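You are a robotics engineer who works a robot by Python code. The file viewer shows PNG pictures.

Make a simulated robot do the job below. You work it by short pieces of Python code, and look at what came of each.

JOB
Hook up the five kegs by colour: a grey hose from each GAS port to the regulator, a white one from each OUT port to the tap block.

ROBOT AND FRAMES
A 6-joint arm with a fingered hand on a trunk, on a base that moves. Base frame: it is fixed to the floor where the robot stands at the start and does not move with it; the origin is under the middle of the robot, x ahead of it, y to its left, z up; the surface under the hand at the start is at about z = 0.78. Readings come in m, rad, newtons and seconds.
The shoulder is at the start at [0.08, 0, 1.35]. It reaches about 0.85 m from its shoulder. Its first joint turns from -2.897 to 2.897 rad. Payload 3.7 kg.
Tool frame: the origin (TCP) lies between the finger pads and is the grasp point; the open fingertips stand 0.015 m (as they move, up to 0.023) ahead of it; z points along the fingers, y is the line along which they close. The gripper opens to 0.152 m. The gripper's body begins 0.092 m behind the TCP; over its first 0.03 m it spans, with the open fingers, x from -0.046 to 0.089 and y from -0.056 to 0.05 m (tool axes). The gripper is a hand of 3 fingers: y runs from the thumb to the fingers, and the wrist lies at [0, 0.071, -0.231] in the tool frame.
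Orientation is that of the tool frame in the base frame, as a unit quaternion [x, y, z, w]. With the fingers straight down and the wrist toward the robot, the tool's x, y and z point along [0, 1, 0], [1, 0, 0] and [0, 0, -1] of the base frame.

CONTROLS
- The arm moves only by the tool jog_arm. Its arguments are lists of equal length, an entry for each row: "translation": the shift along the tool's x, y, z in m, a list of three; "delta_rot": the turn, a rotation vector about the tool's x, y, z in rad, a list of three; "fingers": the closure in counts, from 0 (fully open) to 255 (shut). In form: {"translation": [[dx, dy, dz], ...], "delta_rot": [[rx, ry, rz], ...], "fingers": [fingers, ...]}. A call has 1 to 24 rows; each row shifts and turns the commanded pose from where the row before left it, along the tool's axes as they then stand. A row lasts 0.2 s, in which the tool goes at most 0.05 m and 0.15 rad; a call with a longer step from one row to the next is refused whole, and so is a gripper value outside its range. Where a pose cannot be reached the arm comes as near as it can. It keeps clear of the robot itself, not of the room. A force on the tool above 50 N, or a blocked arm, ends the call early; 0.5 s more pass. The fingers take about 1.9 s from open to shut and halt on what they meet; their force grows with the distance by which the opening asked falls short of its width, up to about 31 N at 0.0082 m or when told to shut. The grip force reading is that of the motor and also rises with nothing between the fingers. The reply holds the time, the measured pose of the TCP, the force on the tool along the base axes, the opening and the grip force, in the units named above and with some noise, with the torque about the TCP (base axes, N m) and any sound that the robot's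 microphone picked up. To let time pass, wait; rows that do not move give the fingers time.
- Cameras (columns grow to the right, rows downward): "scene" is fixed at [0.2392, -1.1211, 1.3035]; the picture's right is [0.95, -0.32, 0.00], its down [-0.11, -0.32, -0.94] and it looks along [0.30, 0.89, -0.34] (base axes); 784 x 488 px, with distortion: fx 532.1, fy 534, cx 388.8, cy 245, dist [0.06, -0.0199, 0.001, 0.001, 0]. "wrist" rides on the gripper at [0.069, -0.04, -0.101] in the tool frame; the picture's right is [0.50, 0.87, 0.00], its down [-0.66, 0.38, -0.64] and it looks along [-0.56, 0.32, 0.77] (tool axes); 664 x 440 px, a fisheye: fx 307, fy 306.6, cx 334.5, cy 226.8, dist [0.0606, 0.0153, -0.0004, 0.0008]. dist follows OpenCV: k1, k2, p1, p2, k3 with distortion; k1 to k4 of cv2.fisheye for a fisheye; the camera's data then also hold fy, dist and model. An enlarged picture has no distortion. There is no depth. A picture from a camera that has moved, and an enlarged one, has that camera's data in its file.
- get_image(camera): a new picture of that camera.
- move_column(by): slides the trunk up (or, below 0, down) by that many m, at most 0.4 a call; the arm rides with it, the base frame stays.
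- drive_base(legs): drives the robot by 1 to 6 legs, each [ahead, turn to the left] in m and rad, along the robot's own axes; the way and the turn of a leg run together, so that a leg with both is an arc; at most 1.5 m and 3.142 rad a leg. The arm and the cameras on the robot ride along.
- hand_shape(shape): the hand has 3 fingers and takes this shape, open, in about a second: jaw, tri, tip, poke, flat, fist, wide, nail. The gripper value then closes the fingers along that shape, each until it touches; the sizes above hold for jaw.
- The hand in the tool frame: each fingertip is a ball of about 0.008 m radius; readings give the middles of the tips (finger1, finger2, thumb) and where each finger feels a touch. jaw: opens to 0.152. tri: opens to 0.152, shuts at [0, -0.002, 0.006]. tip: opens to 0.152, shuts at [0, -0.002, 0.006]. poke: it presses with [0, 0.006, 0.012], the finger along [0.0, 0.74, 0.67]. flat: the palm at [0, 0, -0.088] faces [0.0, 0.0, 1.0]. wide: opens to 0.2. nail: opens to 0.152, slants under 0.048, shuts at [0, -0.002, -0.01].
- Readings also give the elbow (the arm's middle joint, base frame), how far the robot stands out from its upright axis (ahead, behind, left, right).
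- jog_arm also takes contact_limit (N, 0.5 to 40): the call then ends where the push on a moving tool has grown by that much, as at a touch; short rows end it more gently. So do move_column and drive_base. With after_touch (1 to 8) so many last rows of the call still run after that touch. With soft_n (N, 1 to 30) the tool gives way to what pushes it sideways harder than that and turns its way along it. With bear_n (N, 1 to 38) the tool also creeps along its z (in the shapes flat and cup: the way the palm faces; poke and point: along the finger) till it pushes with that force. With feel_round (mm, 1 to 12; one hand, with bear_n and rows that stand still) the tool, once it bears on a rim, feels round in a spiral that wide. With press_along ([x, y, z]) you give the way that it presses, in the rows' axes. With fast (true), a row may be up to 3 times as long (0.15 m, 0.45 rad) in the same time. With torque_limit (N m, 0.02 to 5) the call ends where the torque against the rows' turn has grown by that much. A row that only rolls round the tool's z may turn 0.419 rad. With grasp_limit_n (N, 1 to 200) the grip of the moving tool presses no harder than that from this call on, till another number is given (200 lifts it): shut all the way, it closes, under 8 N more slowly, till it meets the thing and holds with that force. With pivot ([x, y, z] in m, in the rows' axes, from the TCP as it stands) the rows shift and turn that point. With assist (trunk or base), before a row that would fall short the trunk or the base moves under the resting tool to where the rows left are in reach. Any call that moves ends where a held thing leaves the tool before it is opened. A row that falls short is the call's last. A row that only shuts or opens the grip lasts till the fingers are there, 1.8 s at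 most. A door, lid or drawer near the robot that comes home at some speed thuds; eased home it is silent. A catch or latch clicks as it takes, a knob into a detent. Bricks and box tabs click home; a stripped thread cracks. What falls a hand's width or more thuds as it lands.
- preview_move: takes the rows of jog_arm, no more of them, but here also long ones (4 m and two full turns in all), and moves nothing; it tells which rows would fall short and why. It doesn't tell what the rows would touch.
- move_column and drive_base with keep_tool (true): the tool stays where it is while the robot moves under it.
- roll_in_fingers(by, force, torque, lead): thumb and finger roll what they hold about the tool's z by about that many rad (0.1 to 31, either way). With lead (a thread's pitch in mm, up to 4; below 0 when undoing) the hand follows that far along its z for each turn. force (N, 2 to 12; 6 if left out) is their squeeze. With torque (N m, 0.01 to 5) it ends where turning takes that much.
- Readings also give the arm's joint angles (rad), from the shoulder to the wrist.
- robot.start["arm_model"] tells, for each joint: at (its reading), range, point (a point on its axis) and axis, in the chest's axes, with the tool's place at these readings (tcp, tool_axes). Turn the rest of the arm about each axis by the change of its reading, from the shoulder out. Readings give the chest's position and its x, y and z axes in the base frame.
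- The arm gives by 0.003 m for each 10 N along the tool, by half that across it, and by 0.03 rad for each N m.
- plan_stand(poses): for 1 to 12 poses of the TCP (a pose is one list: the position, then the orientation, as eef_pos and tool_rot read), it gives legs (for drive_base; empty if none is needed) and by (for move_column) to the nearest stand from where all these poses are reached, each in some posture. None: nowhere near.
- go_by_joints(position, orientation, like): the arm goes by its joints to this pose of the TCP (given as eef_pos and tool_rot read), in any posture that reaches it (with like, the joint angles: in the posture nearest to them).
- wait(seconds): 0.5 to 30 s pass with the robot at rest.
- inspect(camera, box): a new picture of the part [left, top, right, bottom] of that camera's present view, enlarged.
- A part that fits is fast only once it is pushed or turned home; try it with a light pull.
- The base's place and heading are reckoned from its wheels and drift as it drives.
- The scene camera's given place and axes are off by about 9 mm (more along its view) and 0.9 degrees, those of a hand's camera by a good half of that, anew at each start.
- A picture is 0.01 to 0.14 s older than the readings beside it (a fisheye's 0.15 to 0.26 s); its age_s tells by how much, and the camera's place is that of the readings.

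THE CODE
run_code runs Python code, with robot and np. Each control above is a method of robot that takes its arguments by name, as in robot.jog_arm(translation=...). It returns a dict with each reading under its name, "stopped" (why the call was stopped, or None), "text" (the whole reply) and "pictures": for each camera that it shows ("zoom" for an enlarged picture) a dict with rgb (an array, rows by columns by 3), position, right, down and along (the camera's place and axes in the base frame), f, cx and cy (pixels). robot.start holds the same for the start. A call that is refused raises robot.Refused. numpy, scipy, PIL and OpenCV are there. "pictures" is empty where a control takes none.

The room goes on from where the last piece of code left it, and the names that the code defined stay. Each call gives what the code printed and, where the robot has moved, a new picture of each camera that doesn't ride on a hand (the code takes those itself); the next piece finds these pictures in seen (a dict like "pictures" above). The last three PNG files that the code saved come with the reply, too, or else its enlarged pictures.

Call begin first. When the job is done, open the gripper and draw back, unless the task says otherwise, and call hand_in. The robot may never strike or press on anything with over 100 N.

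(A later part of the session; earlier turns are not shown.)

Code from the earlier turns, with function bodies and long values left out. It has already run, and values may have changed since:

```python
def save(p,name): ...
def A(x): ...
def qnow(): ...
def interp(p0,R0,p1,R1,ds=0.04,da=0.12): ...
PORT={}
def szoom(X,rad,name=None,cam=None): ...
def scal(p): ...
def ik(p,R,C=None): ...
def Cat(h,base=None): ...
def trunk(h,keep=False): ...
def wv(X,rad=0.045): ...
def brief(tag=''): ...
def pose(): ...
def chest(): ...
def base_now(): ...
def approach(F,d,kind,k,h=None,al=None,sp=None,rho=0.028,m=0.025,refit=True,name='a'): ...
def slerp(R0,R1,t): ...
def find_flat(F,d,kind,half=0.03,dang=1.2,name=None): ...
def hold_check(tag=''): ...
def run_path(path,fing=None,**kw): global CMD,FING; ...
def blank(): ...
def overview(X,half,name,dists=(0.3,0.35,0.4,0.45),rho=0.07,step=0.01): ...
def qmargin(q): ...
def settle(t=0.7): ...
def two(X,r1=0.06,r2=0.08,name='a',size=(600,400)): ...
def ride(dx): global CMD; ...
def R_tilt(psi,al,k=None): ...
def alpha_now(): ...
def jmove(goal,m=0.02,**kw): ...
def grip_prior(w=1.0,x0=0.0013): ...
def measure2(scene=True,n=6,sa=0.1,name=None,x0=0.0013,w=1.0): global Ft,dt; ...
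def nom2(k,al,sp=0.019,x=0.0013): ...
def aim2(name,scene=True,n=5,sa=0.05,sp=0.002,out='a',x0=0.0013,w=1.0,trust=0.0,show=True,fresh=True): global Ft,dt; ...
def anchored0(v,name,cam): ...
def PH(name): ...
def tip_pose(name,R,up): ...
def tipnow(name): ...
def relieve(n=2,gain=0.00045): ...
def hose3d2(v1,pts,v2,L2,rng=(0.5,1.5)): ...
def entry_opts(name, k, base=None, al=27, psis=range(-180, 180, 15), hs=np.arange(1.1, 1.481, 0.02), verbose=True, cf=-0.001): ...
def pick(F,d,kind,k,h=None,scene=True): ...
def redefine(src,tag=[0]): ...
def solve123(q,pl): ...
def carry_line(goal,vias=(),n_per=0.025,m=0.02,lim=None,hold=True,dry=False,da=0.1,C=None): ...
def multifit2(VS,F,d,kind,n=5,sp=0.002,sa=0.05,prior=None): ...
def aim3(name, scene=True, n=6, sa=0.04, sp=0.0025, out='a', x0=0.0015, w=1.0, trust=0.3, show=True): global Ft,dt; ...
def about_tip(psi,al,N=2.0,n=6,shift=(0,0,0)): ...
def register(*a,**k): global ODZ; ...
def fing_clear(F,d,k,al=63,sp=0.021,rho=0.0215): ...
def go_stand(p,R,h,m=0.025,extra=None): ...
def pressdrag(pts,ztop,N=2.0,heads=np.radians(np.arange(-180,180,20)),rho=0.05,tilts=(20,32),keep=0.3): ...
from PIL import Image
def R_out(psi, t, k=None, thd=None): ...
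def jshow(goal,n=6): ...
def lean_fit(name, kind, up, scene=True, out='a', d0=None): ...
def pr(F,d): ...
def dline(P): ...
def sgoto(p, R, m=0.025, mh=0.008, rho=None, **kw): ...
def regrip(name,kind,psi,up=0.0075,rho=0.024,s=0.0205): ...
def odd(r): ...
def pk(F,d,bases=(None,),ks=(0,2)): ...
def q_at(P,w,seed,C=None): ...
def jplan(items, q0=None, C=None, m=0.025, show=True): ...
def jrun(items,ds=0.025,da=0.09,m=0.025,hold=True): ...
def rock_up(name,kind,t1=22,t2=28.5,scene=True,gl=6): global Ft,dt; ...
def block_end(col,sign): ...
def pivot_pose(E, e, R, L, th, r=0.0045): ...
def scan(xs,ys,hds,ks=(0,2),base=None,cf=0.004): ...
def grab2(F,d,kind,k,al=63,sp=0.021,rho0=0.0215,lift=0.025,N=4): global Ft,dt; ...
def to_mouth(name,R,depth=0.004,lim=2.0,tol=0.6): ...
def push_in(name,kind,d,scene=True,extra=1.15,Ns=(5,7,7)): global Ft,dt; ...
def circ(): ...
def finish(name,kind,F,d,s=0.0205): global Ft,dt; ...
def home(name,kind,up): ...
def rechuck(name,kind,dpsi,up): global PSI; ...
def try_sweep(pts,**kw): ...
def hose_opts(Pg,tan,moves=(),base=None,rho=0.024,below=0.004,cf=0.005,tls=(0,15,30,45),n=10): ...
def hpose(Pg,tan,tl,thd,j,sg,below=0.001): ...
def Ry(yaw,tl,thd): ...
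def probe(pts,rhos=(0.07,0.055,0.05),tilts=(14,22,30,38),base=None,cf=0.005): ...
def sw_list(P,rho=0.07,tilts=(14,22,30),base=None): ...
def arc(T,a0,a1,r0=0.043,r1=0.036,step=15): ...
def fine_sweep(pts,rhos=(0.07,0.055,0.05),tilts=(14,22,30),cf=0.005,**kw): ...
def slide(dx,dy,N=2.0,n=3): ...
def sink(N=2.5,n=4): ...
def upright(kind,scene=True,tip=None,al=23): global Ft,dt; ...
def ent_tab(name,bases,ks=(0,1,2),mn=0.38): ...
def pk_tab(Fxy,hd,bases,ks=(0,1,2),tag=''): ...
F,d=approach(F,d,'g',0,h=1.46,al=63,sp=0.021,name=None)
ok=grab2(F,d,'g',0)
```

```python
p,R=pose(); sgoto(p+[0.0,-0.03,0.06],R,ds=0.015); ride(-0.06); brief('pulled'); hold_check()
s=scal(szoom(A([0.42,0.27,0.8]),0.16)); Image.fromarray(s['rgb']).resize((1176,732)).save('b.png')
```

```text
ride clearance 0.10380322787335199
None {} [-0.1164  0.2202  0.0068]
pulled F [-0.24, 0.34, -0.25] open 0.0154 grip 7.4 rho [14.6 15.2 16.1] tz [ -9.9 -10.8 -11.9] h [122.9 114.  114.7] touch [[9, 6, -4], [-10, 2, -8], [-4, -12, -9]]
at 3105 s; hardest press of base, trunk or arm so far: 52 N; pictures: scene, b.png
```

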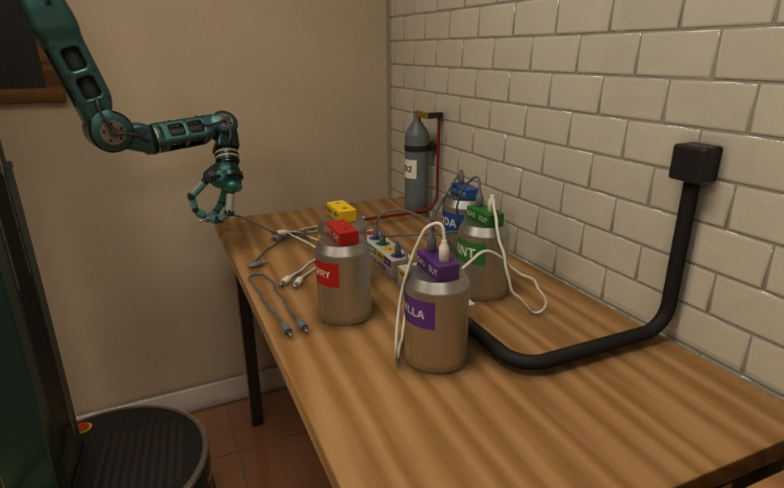

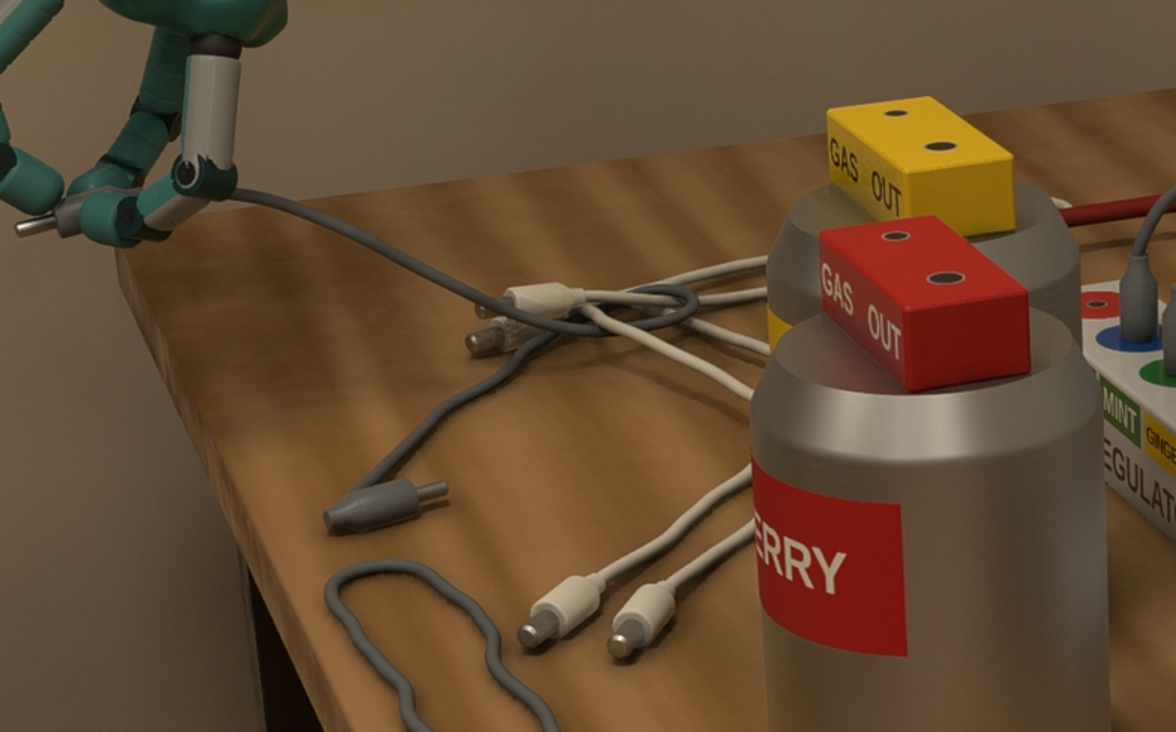

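```python
print(qnow().round(2),pose()[0],chest()[0])
for b in [None,(-0.2,0.22,0.007)]:
  for P in [(0.33,0.29,1.0),(0.38,0.30,1.1),(0.40,0.30,1.2),(0.40,0.30,1.3),(0.40,0.3,1.4)]:
    row=[]
    for psi,t,thd in [(-173,27,-173),(-173,45,-173),(-173,0,0),(150,27,150),(120,30,120),(90,40,90),(90,60,90)]:
        q=ik(A(P),R_out(psi,t,0,thd),Cat(1.48,b)); row.append('%d/%d:%s'%(psi,t,'none' if q is None else '%.2f q6 %.1f'%(qmargin(q),q[5])))
    print(b,P,row)
blank()
```

```text
[-0.35  0.14  1.51 -0.58 -1.82 -2.1 ] [0.2224 0.2711 0.8874] [-0.1161  0.2212  1.4579]
None (0.33, 0.29, 1.0) ['-173/27:0.02 q6 -2.2', '-173/45:0.08 q6 -2.2', '-173/0:0.21 q6 -2.1', '150/27:-0.22 q6 -1.7', '120/30:-0.39 q6 -1.3', '90/40:-0.44 q6 -0.7', '90/60:-0.33 q6 -0.9']
None (0.38, 0.3, 1.1) ['-173/27:-0.13 q6 -2.4', '-173/45:-0.02 q6 -2.3', '-173/0:0.01 q6 -2.3', '150/27:-0.37 q6 -1.8', '120/30:-0.57 q6 -1.3', '90/40:-0.65 q6 -0.6', '90/60:-0.52 q6 -0.7']
None (0.4, 0.3, 1.2) ['-173/27:-0.28 q6 -2.5', '-173/45:-0.20 q6 -2.5', '-173/0:-0.17 q6 -2.5', '150/27:-0.53 q6 -2.0', '120/30:-0.76 q6 -1.4', '90/40:-0.84 q6 -0.3', '90/60:-0.70 q6 -0.4']
None (0.4, 0.3, 1.3) ['-173/27:-0.41 q6 -2.7', '-173/45:-0.38 q6 -2.6', '-173/0:-0.33 q6 -2.7', '150/27:-0.67 q6 -2.2', '120/30:-0.93 q6 -1.7', '90/40:-0.98 q6 0.3', '90/60:-0.80 q6 0.2']
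None (0.4, 0.3, 1.4) ['-173/27:-0.48 q6 -2.9', '-173/45:-0.44 q6 -2.7', '-173/0:-0.41 q6 -2.9', '150/27:-0.73 q6 -2.4', '120/30:-1.01 q6 -2.1', '90/40:-0.98 q6 1.0', '90/60:-0.79 q6 0.7']
(-0.2, 0.22, 0.007) (0.33, 0.29, 1.0) ['-173/27:0.29 q6 -2.1', '-173/45:none', '-173/0:0.34 q6 -2.0', '150/27:none', '120/30:-0.03 q6 -1.2', '90/40:-0.18 q6 -0.8', '90/60:none']
(-0.2, 0.22, 0.007) (0.38, 0.3, 1.1) ['-173/27:-0.01 q6 -2.1', '-173/45:none', '-173/0:0.18 q6 -2.2', '150/27:none', '120/30:none', '90/40:-0.32 q6 -0.7', '90/60:none']
(-0.2, 0.22, 0.007) (0.4, 0.3, 1.2) ['-173/27:-0.08 q6 -2.2', '-173/45:none', '-173/0:0.03 q6 -2.3', '150/27:none', '120/30:none', '90/40:-0.50 q6 -0.6', '90/60:-0.31 q6 -0.8']
(-0.2, 0.22, 0.007) (0.4, 0.3, 1.3) ['-173/27:0.01 q6 -2.3', '-173/45:none', '-173/0:-0.12 q6 -2.5', '150/27:none', '120/30:none', '90/40:-0.70 q6 -0.5', '90/60:-0.58 q6 -0.5']
(-0.2, 0.22, 0.007) (0.4, 0.3, 1.4) ['-173/27:none', '-173/45:none', '-173/0:-0.21 q6 -2.6', '150/27:none', '120/30:none', '90/40:-0.76 q6 -0.4', '90/60:-0.68 q6 -0.3']
at 3105 s; hardest press of base, trunk or arm so far: 52 N; pictures: a.png
```

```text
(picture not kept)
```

```python
p,R=pose(); sgoto(A([0.32,0.28,0.93]),R,ds=0.02); trunk(1.48); ride(-0.07); hold_check()
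sgoto(A([0.33,0.29,1.02]),R_out(-173,20,0),ds=0.015); settle(0.5); brief('up'); hold_check()
s=scal(szoom(A([0.42,0.3,0.88]),0.16)); Image.fromarray(s['rgb']).resize((1176,732)).save('b.png')
```

```text
ride clearance 0.1691400373724982
None {} [-0.1822  0.2225  0.0048]
up F [-0.03, 0.53, -0.46] open 0.0153 grip 11.1 rho [15.4 14.7 16.1] tz [ -9.8  -9.6 -11.9] h [256.2 248.5 250.4] touch [[8, 6, -4], [-10, 2, -6], [-3, -10, -9]]
at 3113 s; hardest press of base, trunk or arm so far: 52 N; pictures: scene, b.png
```

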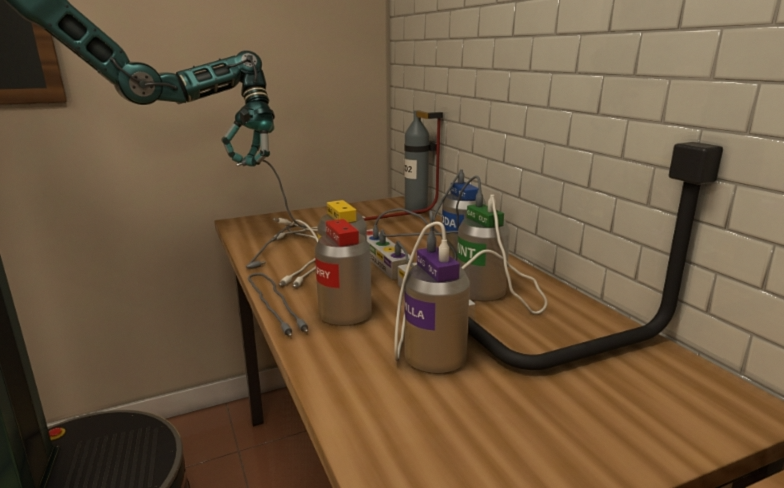

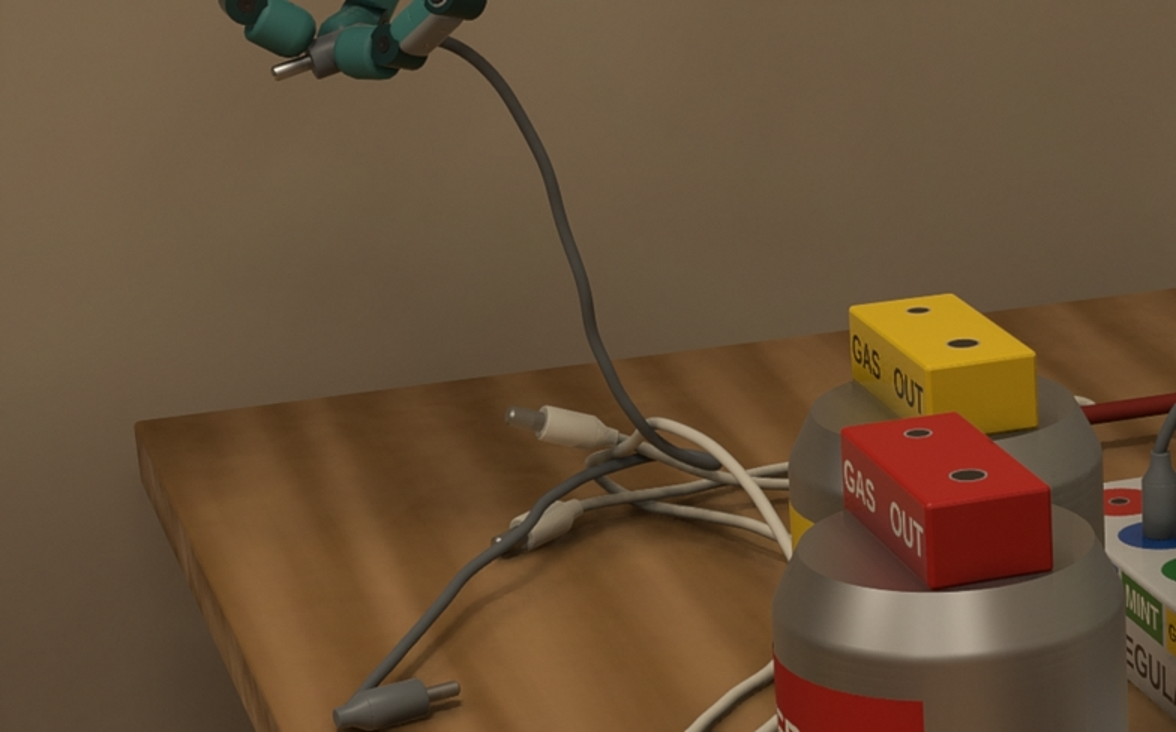

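```python
sgoto(A([0.35,0.29,1.10]),R_out(-173,5,0),ds=0.012,da=0.05); settle(0.8); brief('up'); hold_check()
s=scal(szoom(A([0.42,0.3,0.9]),0.16)); Image.fromarray(s['rgb']).resize((1176,732)).save('b.png')
measure2(scene=False,sa=0.08,name=None)
```

```text
up F [-0.12, 0.1, -0.94] open 0.0153 grip 10.6 rho [15.4 14.7 16.1] tz [ -9.8  -9.6 -11.9] h [332.6 330.4 332.6] touch [[8, 6, -4], [-10, 2, -7], [-3, -10, -9]]
  fit 23 tip [14.7  7.6 16.5] [0.5923 0.3364 0.7321] [(23, 27, 187)] []
  fit 19 tip [14.8  7.5 16.2] [0.5991 0.337  0.7263] [(19, 27, 186)] []
alpha 42.9 side -0.3  sp 21.4  axis offset from pinch (u,v,z) mm [-1.1 -0.2  1.1]
at 3117 s; hardest press of base, trunk or arm so far: 52 N; pictures: scene, b.png
```

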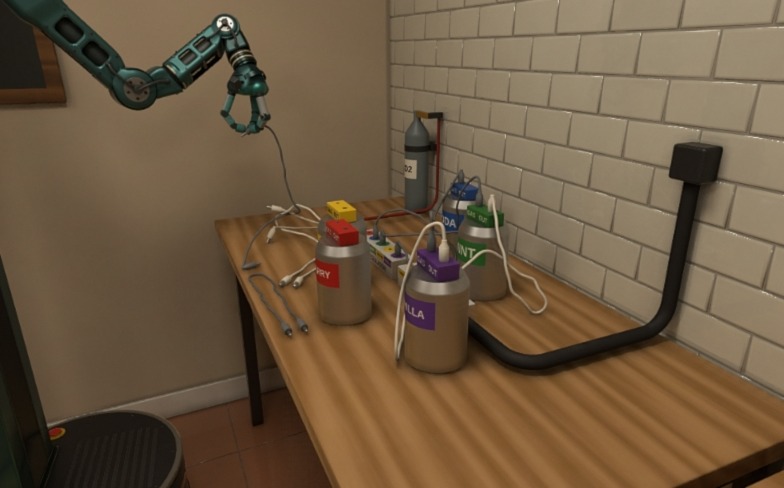

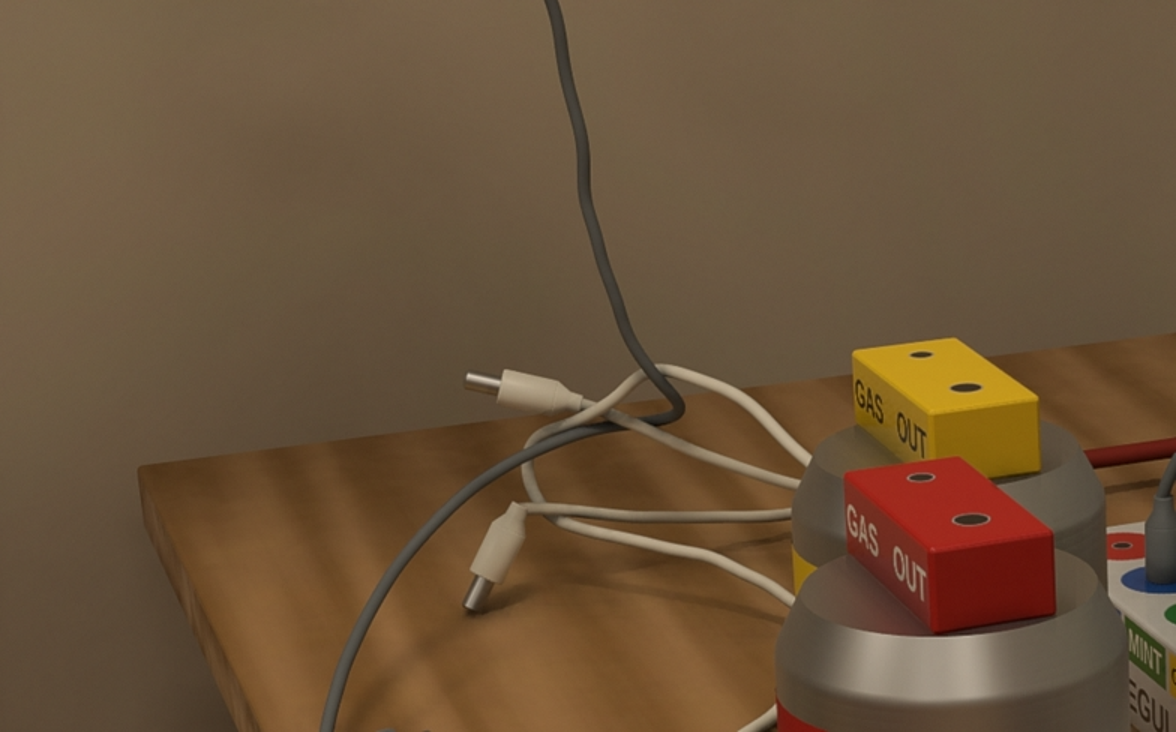

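```python
Ft,dt=nom2(0,60); measure2(scene=True,sa=0.08,name='a')
for b in [None,(-0.26,0.22,0.007)]:
  for P in [(0.36,0.30,1.16),(0.36,0.30,1.22),(0.36,0.3,1.3),(0.42,0.30,1.22),(0.42,0.3,1.3),(0.42,0.3,1.4)]:
    row=[]
    for psi,t,thd in [(-173,10,-173),(-173,0,0),(-173,15,7),(-173,30,7),(-150,0,0),(-120,0,0),(-120,20,-120),(-90,30,-90)]:
        q=ik(A(P),R_out(psi,t,0,thd),Cat(1.48,b)); row.append('%d/%d:%s'%(psi,t,'none' if q is None else '%.2f q6 %.1f'%(qmargin(q),q[5])))
    print(b,P,row)
```

```text
fit 75 tip [18.   9.9 10. ] [0.7041 0.4189 0.5734] [(8, 10, 192), (74, 106, 204)] [[-1.3, -1.3]]
  fit 73 tip [17.6  9.1  9.6] [0.7098 0.4096 0.5731] [(8, 12, 193), (76, 107, 202)] [[-2.1, -1.0]]
alpha 55.0 side 0.6  sp 19.5  axis offset from pinch (u,v,z) mm [-0.7 -0.1  1. ]
None (0.36, 0.3, 1.16) ['-173/10:-0.09 q6 -2.4', '-173/0:-0.03 q6 -2.3', '-173/15:0.11 q6 -2.2', '-173/30:0.32 q6 -2.1', '-150/0:0.09 q6 -2.6', '-120/0:-0.07 q6 -3.0', '-120/20:-0.19 q6 -3.1', '-90/30:0.14 q6 2.7']
None (0.36, 0.3, 1.22) ['-173/10:-0.19 q6 -2.5', '-173/0:-0.14 q6 -2.5', '-173/15:-0.02 q6 -2.4', '-173/30:0.17 q6 -2.2', '-150/0:-0.05 q6 -2.7', '-120/0:-0.10 q6 -3.0', '-120/20:-0.14 q6 3.1', '-90/30:-0.01 q6 2.6']
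None (0.36, 0.3, 1.3) ['-173/10:-0.30 q6 -2.6', '-173/0:-0.26 q6 -2.6', '-173/15:-0.16 q6 -2.5', '-173/30:-0.00 q6 -2.4', '-150/0:-0.21 q6 -2.8', '-120/0:-0.18 q6 -3.1', '-120/20:-0.19 q6 3.0', '-90/30:-0.19 q6 2.6']
None (0.42, 0.3, 1.22) ['-173/10:-0.02 q6 -2.4', '-173/0:0.01 q6 -2.3', '-173/15:0.11 q6 -2.3', '-173/30:0.28 q6 -2.1', '-150/0:0.11 q6 -2.6', '-120/0:-0.09 q6 -3.0', '-120/20:-0.20 q6 3.1', '-90/30:0.15 q6 2.6']
None (0.42, 0.3, 1.3) ['-173/10:-0.13 q6 -2.5', '-173/0:-0.11 q6 -2.4', '-173/15:-0.03 q6 -2.4', '-173/30:0.12 q6 -2.3', '-150/0:-0.03 q6 -2.7', '-120/0:-0.11 q6 -3.1', '-120/20:-0.13 q6 3.1', '-90/30:-0.00 q6 2.6']
None (0.42, 0.3, 1.4) ['-173/10:-0.19 q6 -2.5', '-173/0:-0.20 q6 -2.5', '-173/15:-0.14 q6 -2.5', '-173/30:-0.03 q6 -2.5', '-150/0:-0.15 q6 -2.8', '-120/0:-0.13 q6 -3.1', '-120/20:-0.09 q6 3.0', '-90/30:-0.13 q6 2.6']
(-0.26, 0.22, 0.007) (0.36, 0.3, 1.16) ['-173/10:0.14 q6 -2.2', '-173/0:0.16 q6 -2.2', '-173/15:0.27 q6 -2.1', '-173/30:0.45 q6 -2.0', '-150/0:0.28 q6 -2.6', '-120/0:-0.07 q6 -3.0', '-120/20:-0.13 q6 -3.1', '-90/30:0.24 q6 2.7']
(-0.26, 0.22, 0.007) (0.36, 0.3, 1.22) ['-173/10:0.03 q6 -2.3', '-173/0:0.05 q6 -2.3', '-173/15:0.14 q6 -2.2', '-173/30:0.31 q6 -2.1', '-150/0:0.15 q6 -2.6', '-120/0:-0.09 q6 -3.0', '-120/20:-0.19 q6 -3.1', '-90/30:0.20 q6 2.7']
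(-0.26, 0.22, 0.007) (0.36, 0.3, 1.3) ['-173/10:-0.07 q6 -2.4', '-173/0:-0.07 q6 -2.4', '-173/15:0.01 q6 -2.4', '-173/30:0.15 q6 -2.3', '-150/0:0.02 q6 -2.7', '-120/0:-0.11 q6 -3.0', '-120/20:-0.16 q6 3.1', '-90/30:0.05 q6 2.6']
(-0.26, 0.22, 0.007) (0.42, 0.3, 1.22) ['-173/10:none', '-173/0:0.27 q6 -2.2', '-173/15:0.30 q6 -2.1', '-173/30:0.44 q6 -2.0', '-150/0:0.36 q6 -2.5', '-120/0:-0.08 q6 -3.0', '-120/20:-0.10 q6 -3.0', '-90/30:0.25 q6 2.7']
(-0.26, 0.22, 0.007) (0.42, 0.3, 1.3) ['-173/10:none', '-173/0:0.16 q6 -2.2', '-173/15:0.18 q6 -2.2', '-173/30:0.30 q6 -2.2', '-150/0:0.24 q6 -2.6', '-120/0:-0.09 q6 -3.0', '-120/20:-0.14 q6 -3.1', '-90/30:0.29 q6 2.7']
(-0.26, 0.22, 0.007) (0.42, 0.3, 1.4) ['-173/10:none', '-173/0:0.13 q6 -2.3', '-173/15:0.08 q6 -2.3', '-173/30:0.16 q6 -2.3', '-150/0:0.16 q6 -2.6', '-120/0:-0.10 q6 -3.0', '-120/20:none', '-90/30:0.21 q6 2.6']
at 3117 s; hardest press of base, trunk or arm so far: 52 N; pictures: scene, a.png
```

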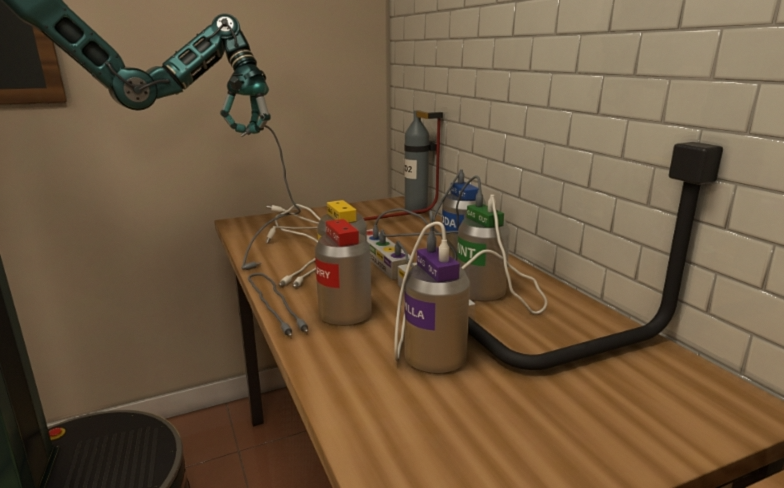

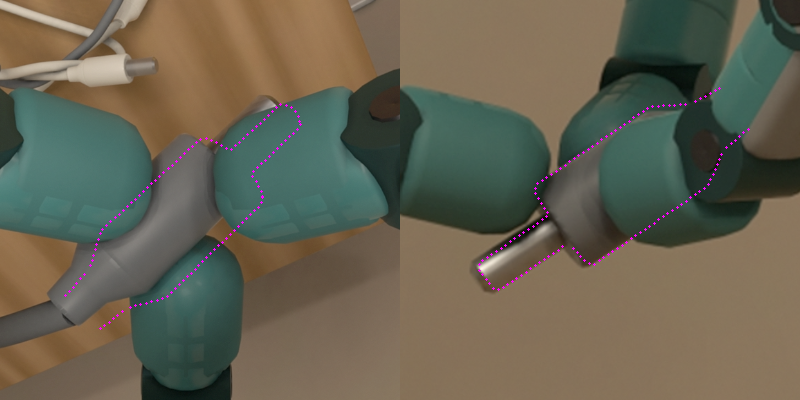

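```python
R0=R_out(-170,0,0)
sgoto(A([0.41,0.30,1.11]),R0,ds=0.012,da=0.05); ride(-0.04); sgoto(A([0.42,0.30,1.14]),R0,ds=0.012); ride(-0.035); hold_check()
sgoto(A([0.41,0.30,1.21]),R0,ds=0.01); settle(0.8); brief('up'); hold_check()
s=scal(szoom(A([0.42,0.3,0.92]),0.19)); Image.fromarray(s['rgb']).resize((1176,732)).save('b.png')
```

```text
ride clearance 0.2811884372231756
None {} [-0.2268  0.2228  0.0028]
ride clearance 0.2988221743840931
None {} [-0.2608  0.2218  0.0088]
up F [0.31, 0.04, -0.81] open 0.0148 grip 10.6 rho [15.4 14.8 16.1] tz [ -9.8 -10.2 -11.9] h [440.2 440.6 442.4] touch [[8, 6, -4], [-9, 2, -6], [-3, -10, -9]]
at 3129 s; hardest press of base, trunk or arm so far: 52 N; pictures: scene, b.png
```

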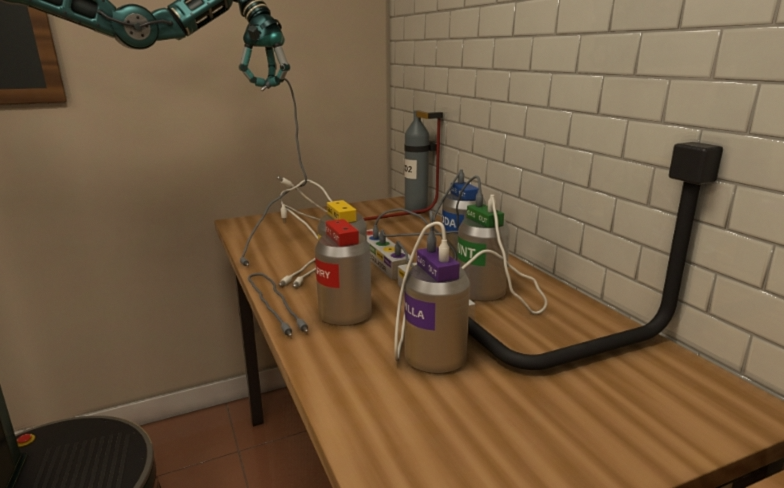

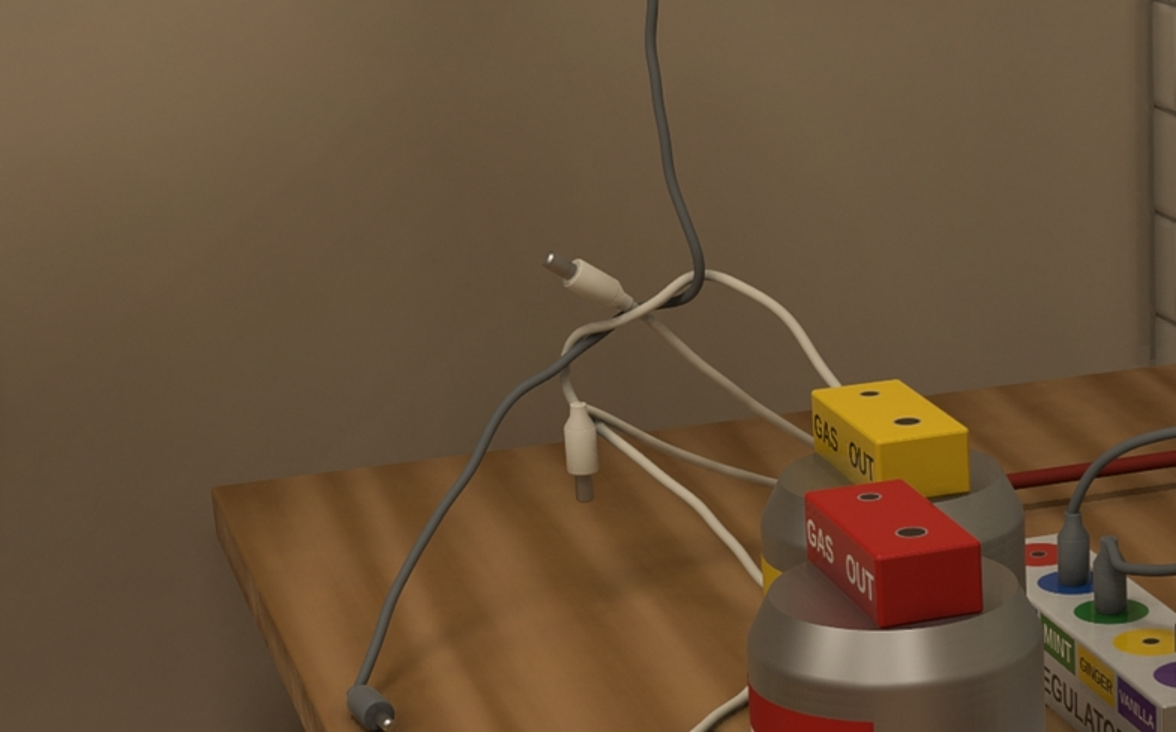

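```python
sgoto(A([0.42,0.31,1.15]),R0,ds=0.012); ride(0.12); hold_check(); p,R=pose(); sgoto(A([p[0],0.32,1.10]),R0,ds=0.012); ride(0.12); settle(0.5); brief('fwd'); hold_check(); print(pose()[0])
s=scal(szoom(A([0.52,0.3,0.9]),0.19)); Image.fromarray(s['rgb']).resize((1176,732)).save('b.png')
save(robot.get_image(camera='wrist')['pictures']['wrist'],'a')
```

```text
ride clearance 0.29214563892404705
None {} [-0.1414  0.2177  0.0068]
ride clearance 0.1737528083620294
None {} [-0.0213  0.2235  0.0008]
fwd F [-0.3, 0.2, -0.61] open 0.0151 grip 10.5 rho [15.4 14.8 16.1] tz [ -9.8 -10.2 -11.9] h [328.3 328.8 330.5] touch [[8, 6, -4], [-10, 2, -7], [-3, -11, -9]]
[0.6572 0.3195 1.0985]
Traceback (most recent call last):
  File "code451", line 3, in <module>
    save(robot.get_image(camera='wrist')['pictures']['wrist'],'a')
    ~~~~^^^^^^^^^^^^^^^^^^^^^^^^^^^^^^^^^^^^^^^^^^^^^^^^^^^^^^^^^^
  File "code1", line 4, in save
    def save(p,name): Image.fromarray(p['rgb']).save(name)
                      ~~~~~~~~~~~~~~~~~~~~~~~~~~~~~~^^^^^^
ValueError: unknown file extension:
at 3138 s; hardest press of base, trunk or arm so far: 52 N; pictures: scene, b.png
```

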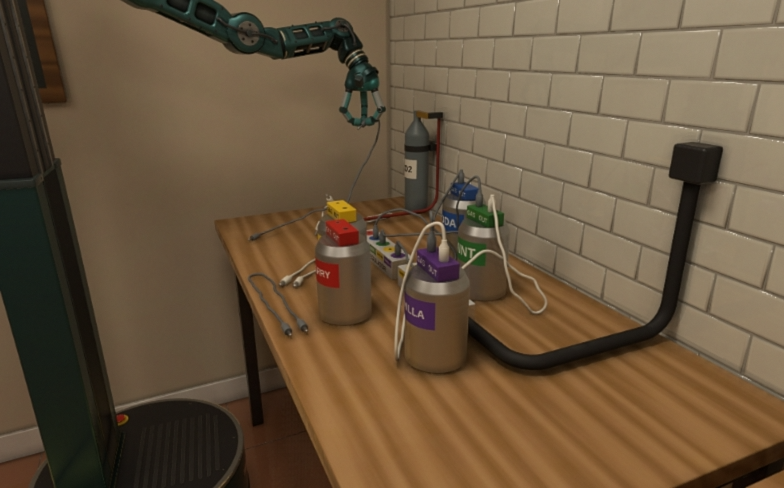

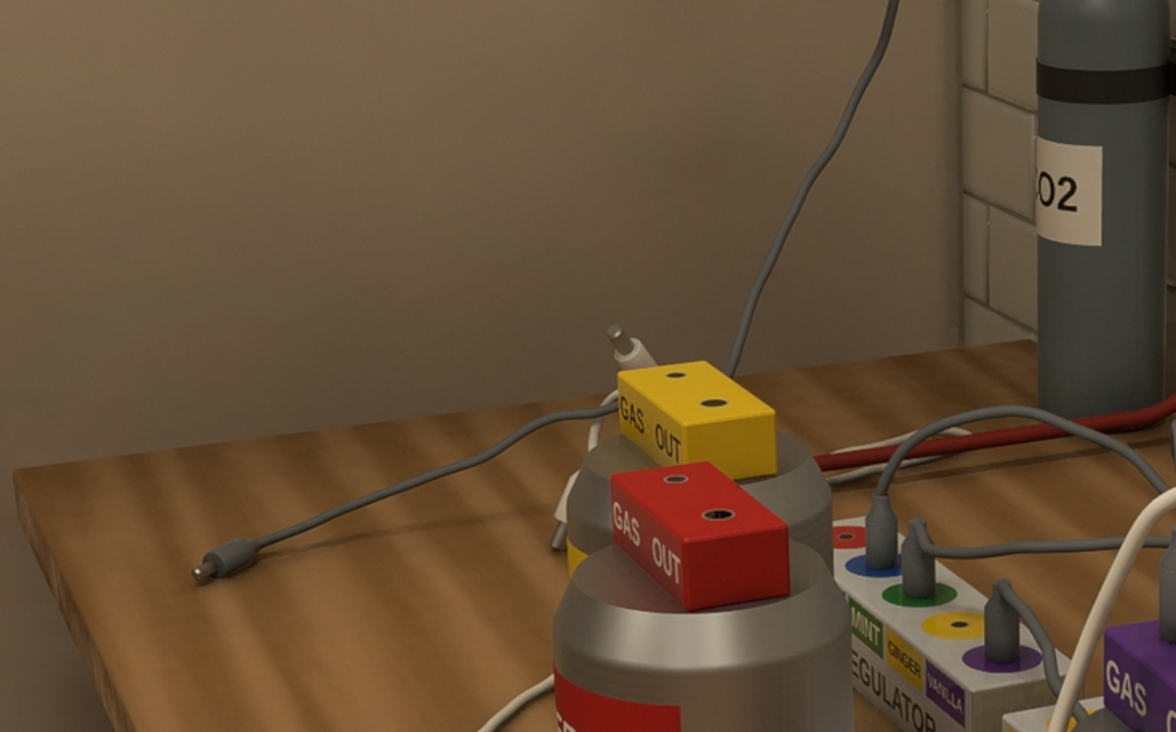

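```python
save(robot.get_image(camera='wrist')['pictures']['wrist'],'a.png')
p,R=pose(); sgoto(A([p[0]+0.01,0.31,1.04]),R0,ds=0.012); ride(0.11); settle(0.5); brief('fwd'); hold_check(); print(pose()[0])
s=scal(szoom(A([0.56,0.3,0.88]),0.19)); Image.fromarray(s['rgb']).resize((1176,732)).save('b.png')
save(robot.get_image(camera='wrist')['pictures']['wrist'],'c.png')
```

```text
Traceback (most recent call last):
  File "code452", line 2, in <module>
    p,R=pose(); sgoto(A([p[0]+0.01,0.31,1.04]),R0,ds=0.012); ride(0.11); settle(0.5); brief('fwd'); hold_check(); print(pose()[0])
                ~~~~~^^^^^^^^^^^^^^^^^^^^^^^^^^^^^^^^^^^^^^
  File "code319", line 5, in sgoto
    q=ik(p0+(A(p)-p0)*t,slerp(R0,R,t)); assert q is not None,'no ik'; ca.append(clear(q,None,rho,ARM)); ch.append(clear(q,None,rho)); mg.append(qmargin(q))
                                               ^^^^^^^^^^^^^
AssertionError: no ik
at 3138 s; hardest press of base, trunk or arm so far: 52 N; pictures: a.png
```

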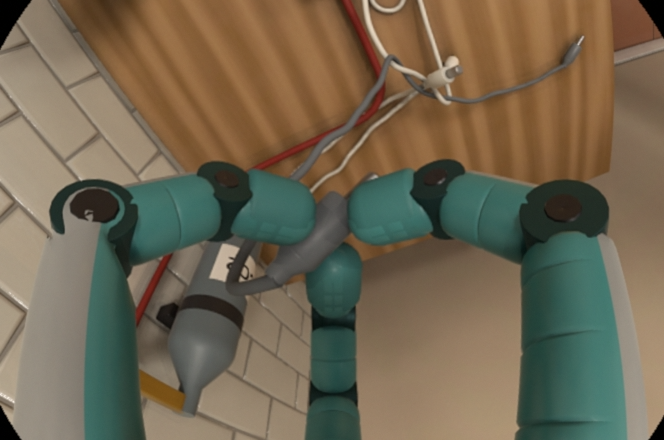

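```python
r=robot.inspect(camera='wrist',box=[340,0,520,120]); save(r['pictures']['zoom'],'a.png')
trunk(1.42); ride(0.11); settle(0.5); brief('fwd'); hold_check(); print(pose()[0])
s=scal(szoom(A([0.56,0.3,0.88]),0.19)); Image.fromarray(s['rgb']).resize((1176,732)).save('b.png')
v=wv(A([0.56,0.33,0.82]),0.12); save(v,'c.png')
```

```text
ride clearance 0.08583533007547597
None {} [0.0873 0.2216 0.0048]
fwd F [-0.43, -0.28, -0.43] open 0.0152 grip 10.5 rho [15.4 14.9 16.1] tz [ -9.8 -10.8 -11.9] h [271.5 272.6 273.7] touch [[8, 6, -5], [-10, 2, -8], [-2, -10, -9]]
[0.7649 0.3208 1.0417]
at 3143 s; hardest press of base, trunk or arm so far: 52 N; pictures: scene, a.png, b.png, c.png
```

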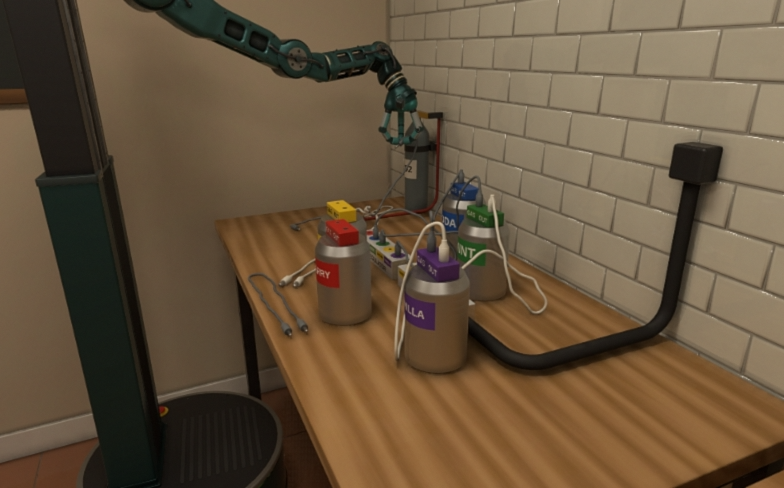

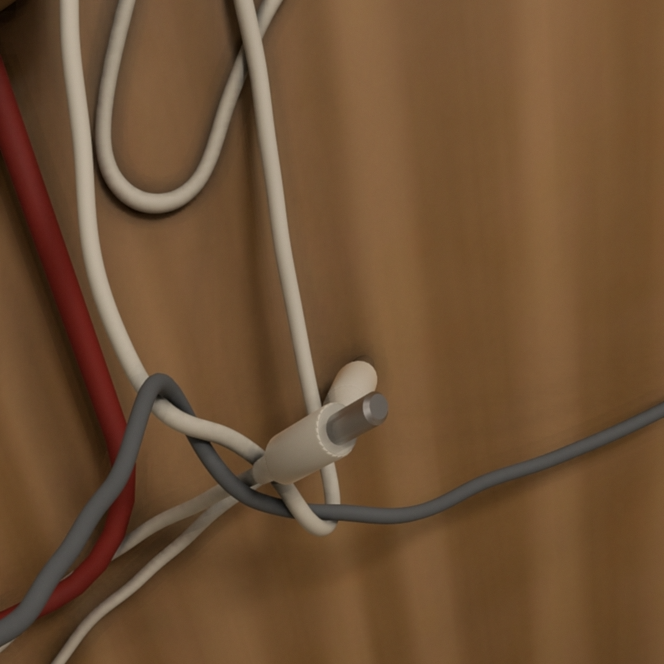

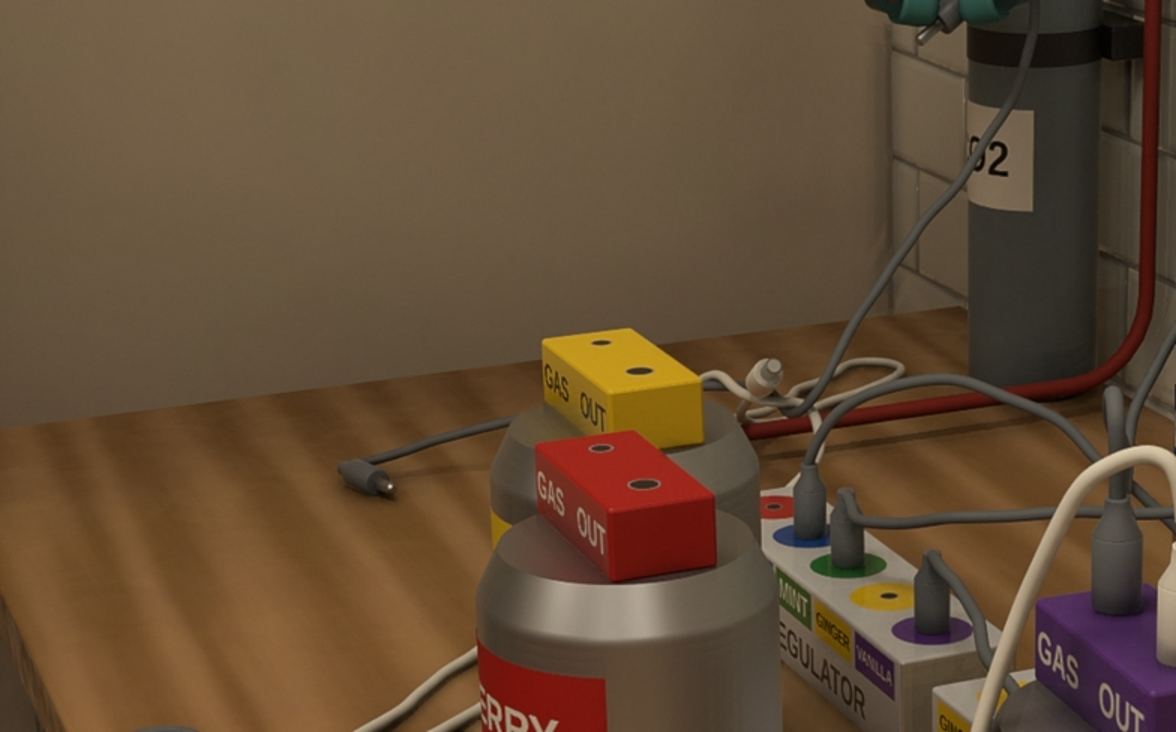

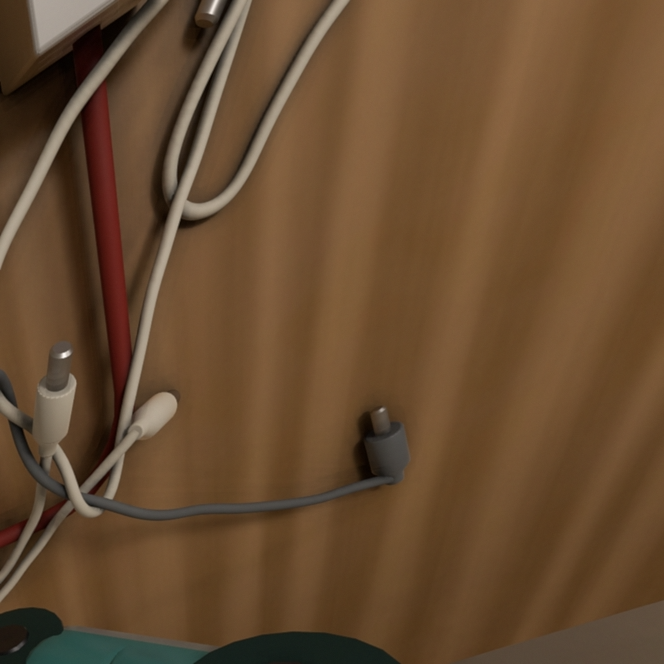

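```python
ride(-0.125); trunk(1.48); hold_check(); p,R=pose(); print(p,base_now())
sgoto(A([0.52,0.30,1.08]),R0,ds=0.015); hold_check()
NAME='gas_yellow'; PSI=np.radians(-175); Rv=R_tilt(PSI,27); g=tip_pose(NAME,Rv,0.05); print(ik(*g).round(2))
sgoto(A([0.49,0.16,1.075]),slerp(R0,Rv,0.4),ds=0.015,da=0.06); hold_check(); brief()
sgoto(*g,ds=0.012,da=0.06); settle(0.6); hold_check(); brief()
s=scal(szoom(A([0.5,0.1,0.92]),0.17)); Image.fromarray(s['rgb']).resize((1176,732)).save('b.png')
e=aim3(NAME,x0=0.001,w=0.3,sa=0.1,n=10)
```

```text
ride clearance 0.08604413072051603
None {} [-0.0386  0.2224  0.0038]
[0.6392 0.3192 1.0971] [-0.0386  0.2224  0.0038]
[ 0.46  0.25  1.75 -0.18 -1.   -2.46]
 F [0.4, -0.3, -1.0] open 0.0144 grip 10.6 rho [15.4 15.7 16.2] tz [ -9.8 -10.1  -9.4] h [301.1 305.6 305.1] touch [[8, 5, -4], [-11, 2, -7], [-3, -10, -8]]
 F [0.1, 0.54, -0.18] open 0.0151 grip 7.7 rho [15.4 15.6 16.3] tz [ -9.8  -9.6 -11.7] h [266.1 275.9 278.3] touch [[9, 5, -4], [-12, 2, -8], [-3, -9, -10]]
   scene pre-shift [ 1.7 -0.5 -0.3]
alpha 56.3 side -3.2  sp 16.0  axis offset from pinch (u,v,z) mm [-1.  -1.3  1.3]
   [(78, 85, 193), (77, 117, 197)] [[-0.1, -0.5]] fresh tri gap 0.1 hole [ 1.7 -1.1 -0.6] tip-hole [ 1.  -1.3 54.1] tilt 29.4
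at 3156 s; hardest press of base, trunk or arm so far: 52 N; pictures: scene, b.png, a.png
```

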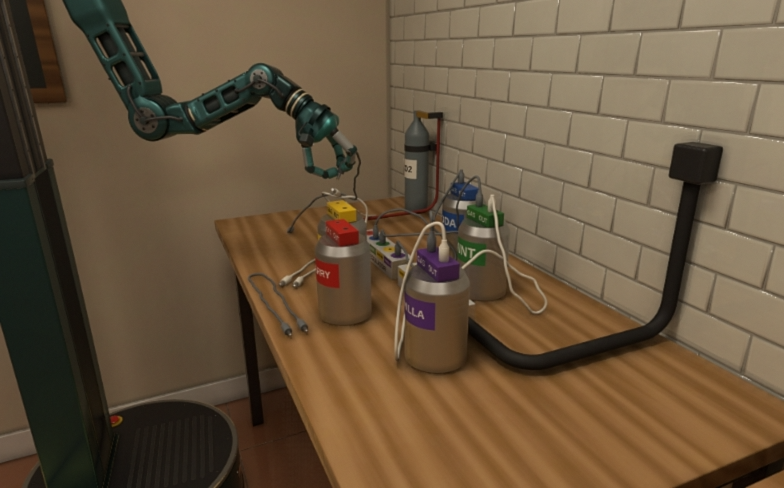

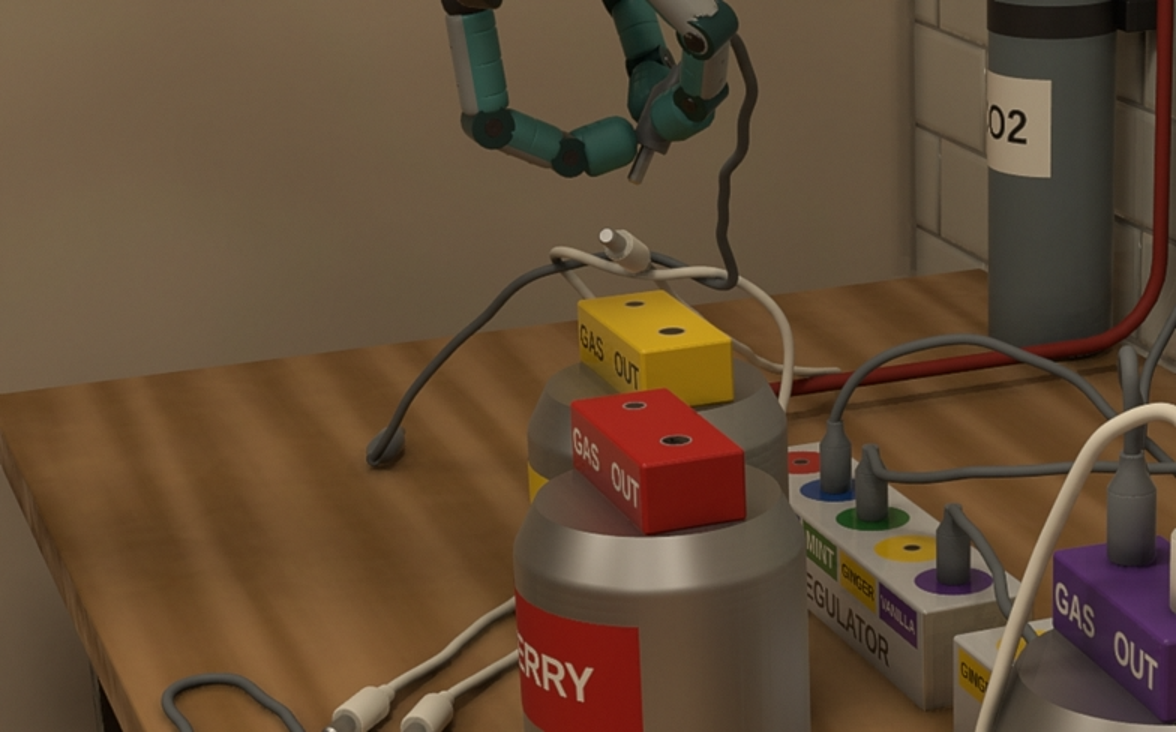

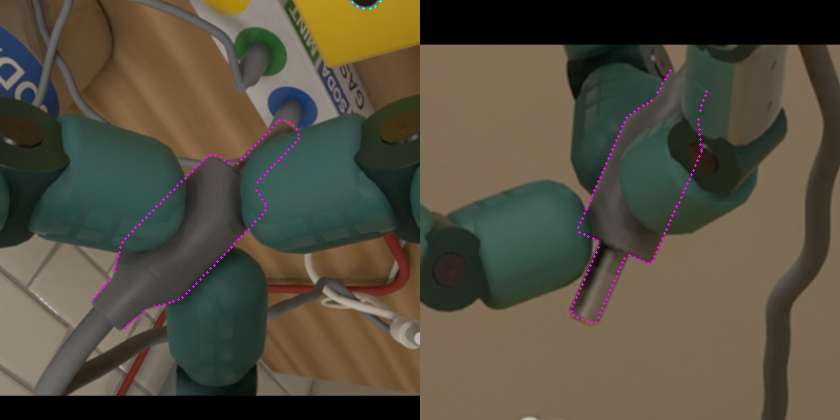

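```python
sgoto(*tip_pose(NAME,Rv,0.012),mh=0.002,ds=0.012)
e=aim3(NAME,x0=0.001,w=0.3,sa=0.04,out='b')
to_mouth(NAME,Rv); e=sink(); brief()
two(PORT[NAME]+[0,0,0.008],0.02,0.03)
```

```text
scene pre-shift [ 0.9 -0.5 -1. ]
alpha 56.4 side -4.4  sp 17.5  axis offset from pinch (u,v,z) mm [-1.  -0.3  1.5]
   [(90, 96, 191), (96, 126, 196)] [[-0.6, 0.1]] fresh tri gap 0.5 hole [ 1.2  0.  -0.8] tip-hole [ 1.3  0.9 11.8] tilt 29.6
above [-1.2 -1.   3. ] 4
STOP: stopped in row 6: the force on the tool changed by as much as was asked; the commanded pos
mouth [0.6 0.5 0.5]
 F [-0.18, 0.4, 0.41] open 0.0155 grip 7.6 rho [15.4 15.1 16.3] tz [ -9.8 -10.7 -11.7] h [213.1 224.1 225.2] touch [[8, 4, -4], [-10, 2, -9], [-4, -10, -8]]
sink [ 0.1  0.2 -0.1] [-0.22, 0.16, 1.77]
 F [-0.22, 0.16, 1.77] open 0.0155 grip 9.5 rho [14.3 15.1 16.3] tz [-11.3 -10.7 -11.7] h [214.3 223.4 224.6] touch [[8, 6, -4], [-10, 2, -9], [-3, -10, -9]]
at 3169 s; hardest press of base, trunk or arm so far: 52 N; pictures: scene, b.png, a.png
```

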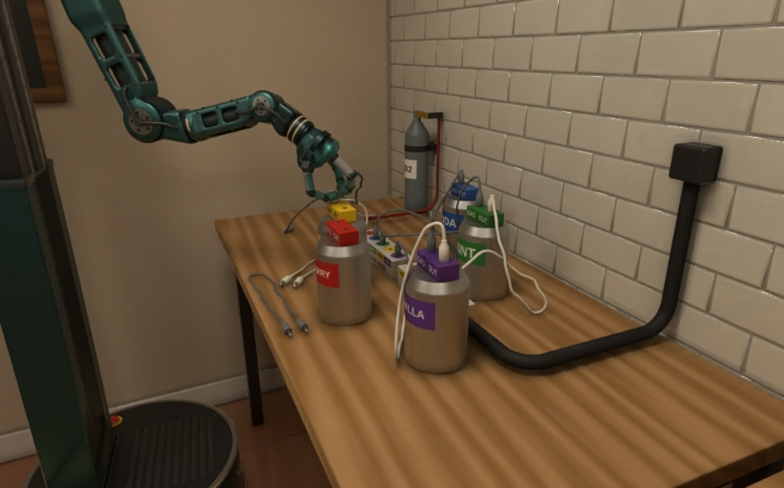

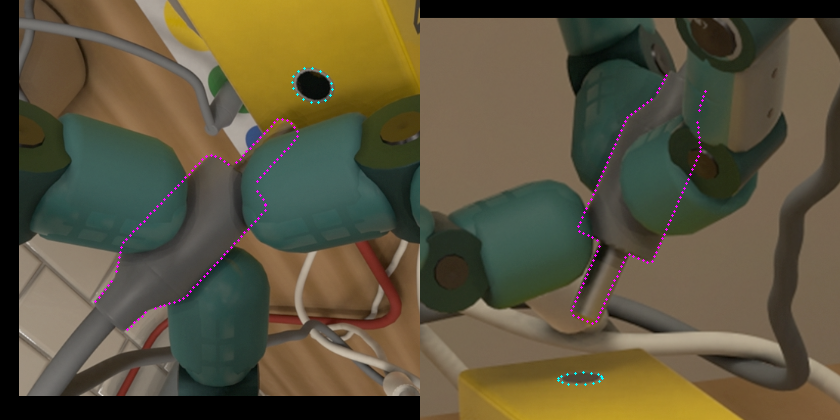

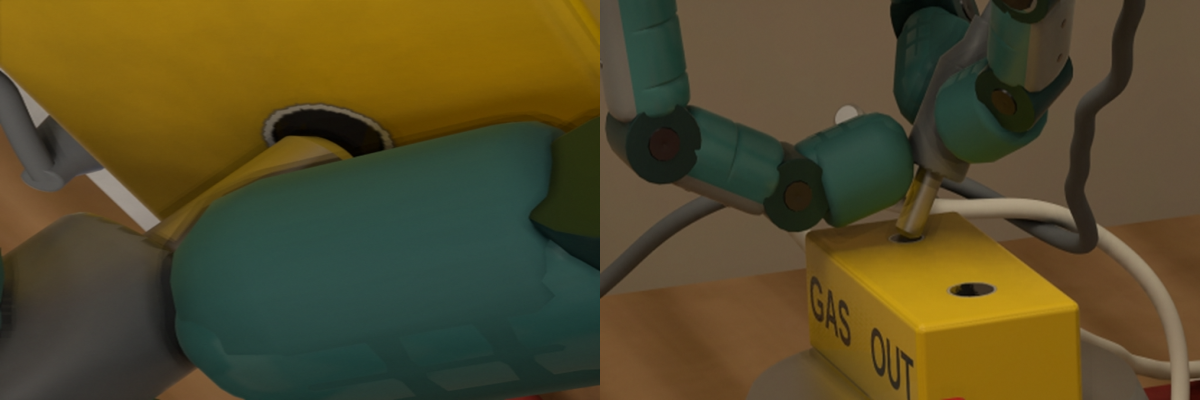

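```python
Rv=R_tilt(PSI,21); g=tip_pose(NAME,Rv,0.0015); g=(g[0]+A([-0.0008,-0.0005,0]),Rv)
run_path(interp(*pose(),*g,0.002,0.03)); settle(0.5); print(tipnow(NAME).round(1))
e=sink(); brief()
two(PORT[NAME]+[0,0,0.008],0.02,0.03)
```

```text
[-0.9 -1.1  1.7]
sink [-1.5 -1.1 -1.1] [-0.53, -0.78, 0.86]
sink [-1.9 -1.1 -1.9] [-1.03, -1.29, 1.44]
sink [-2.3 -1.2 -2.3] [-0.75, -0.75, 1.7]
 F [-0.75, -0.75, 1.7] open 0.0157 grip 8.1 rho [14.5 14.6 16.3] tz [-10.9 -10.8 -11.7] h [212.1 220.2 220.8] touch [[7, 5, -5], [-9, 2, -10], [-3, -10, -10]]
at 3176 s; hardest press of base, trunk or arm so far: 52 N; pictures: scene, a.png
```

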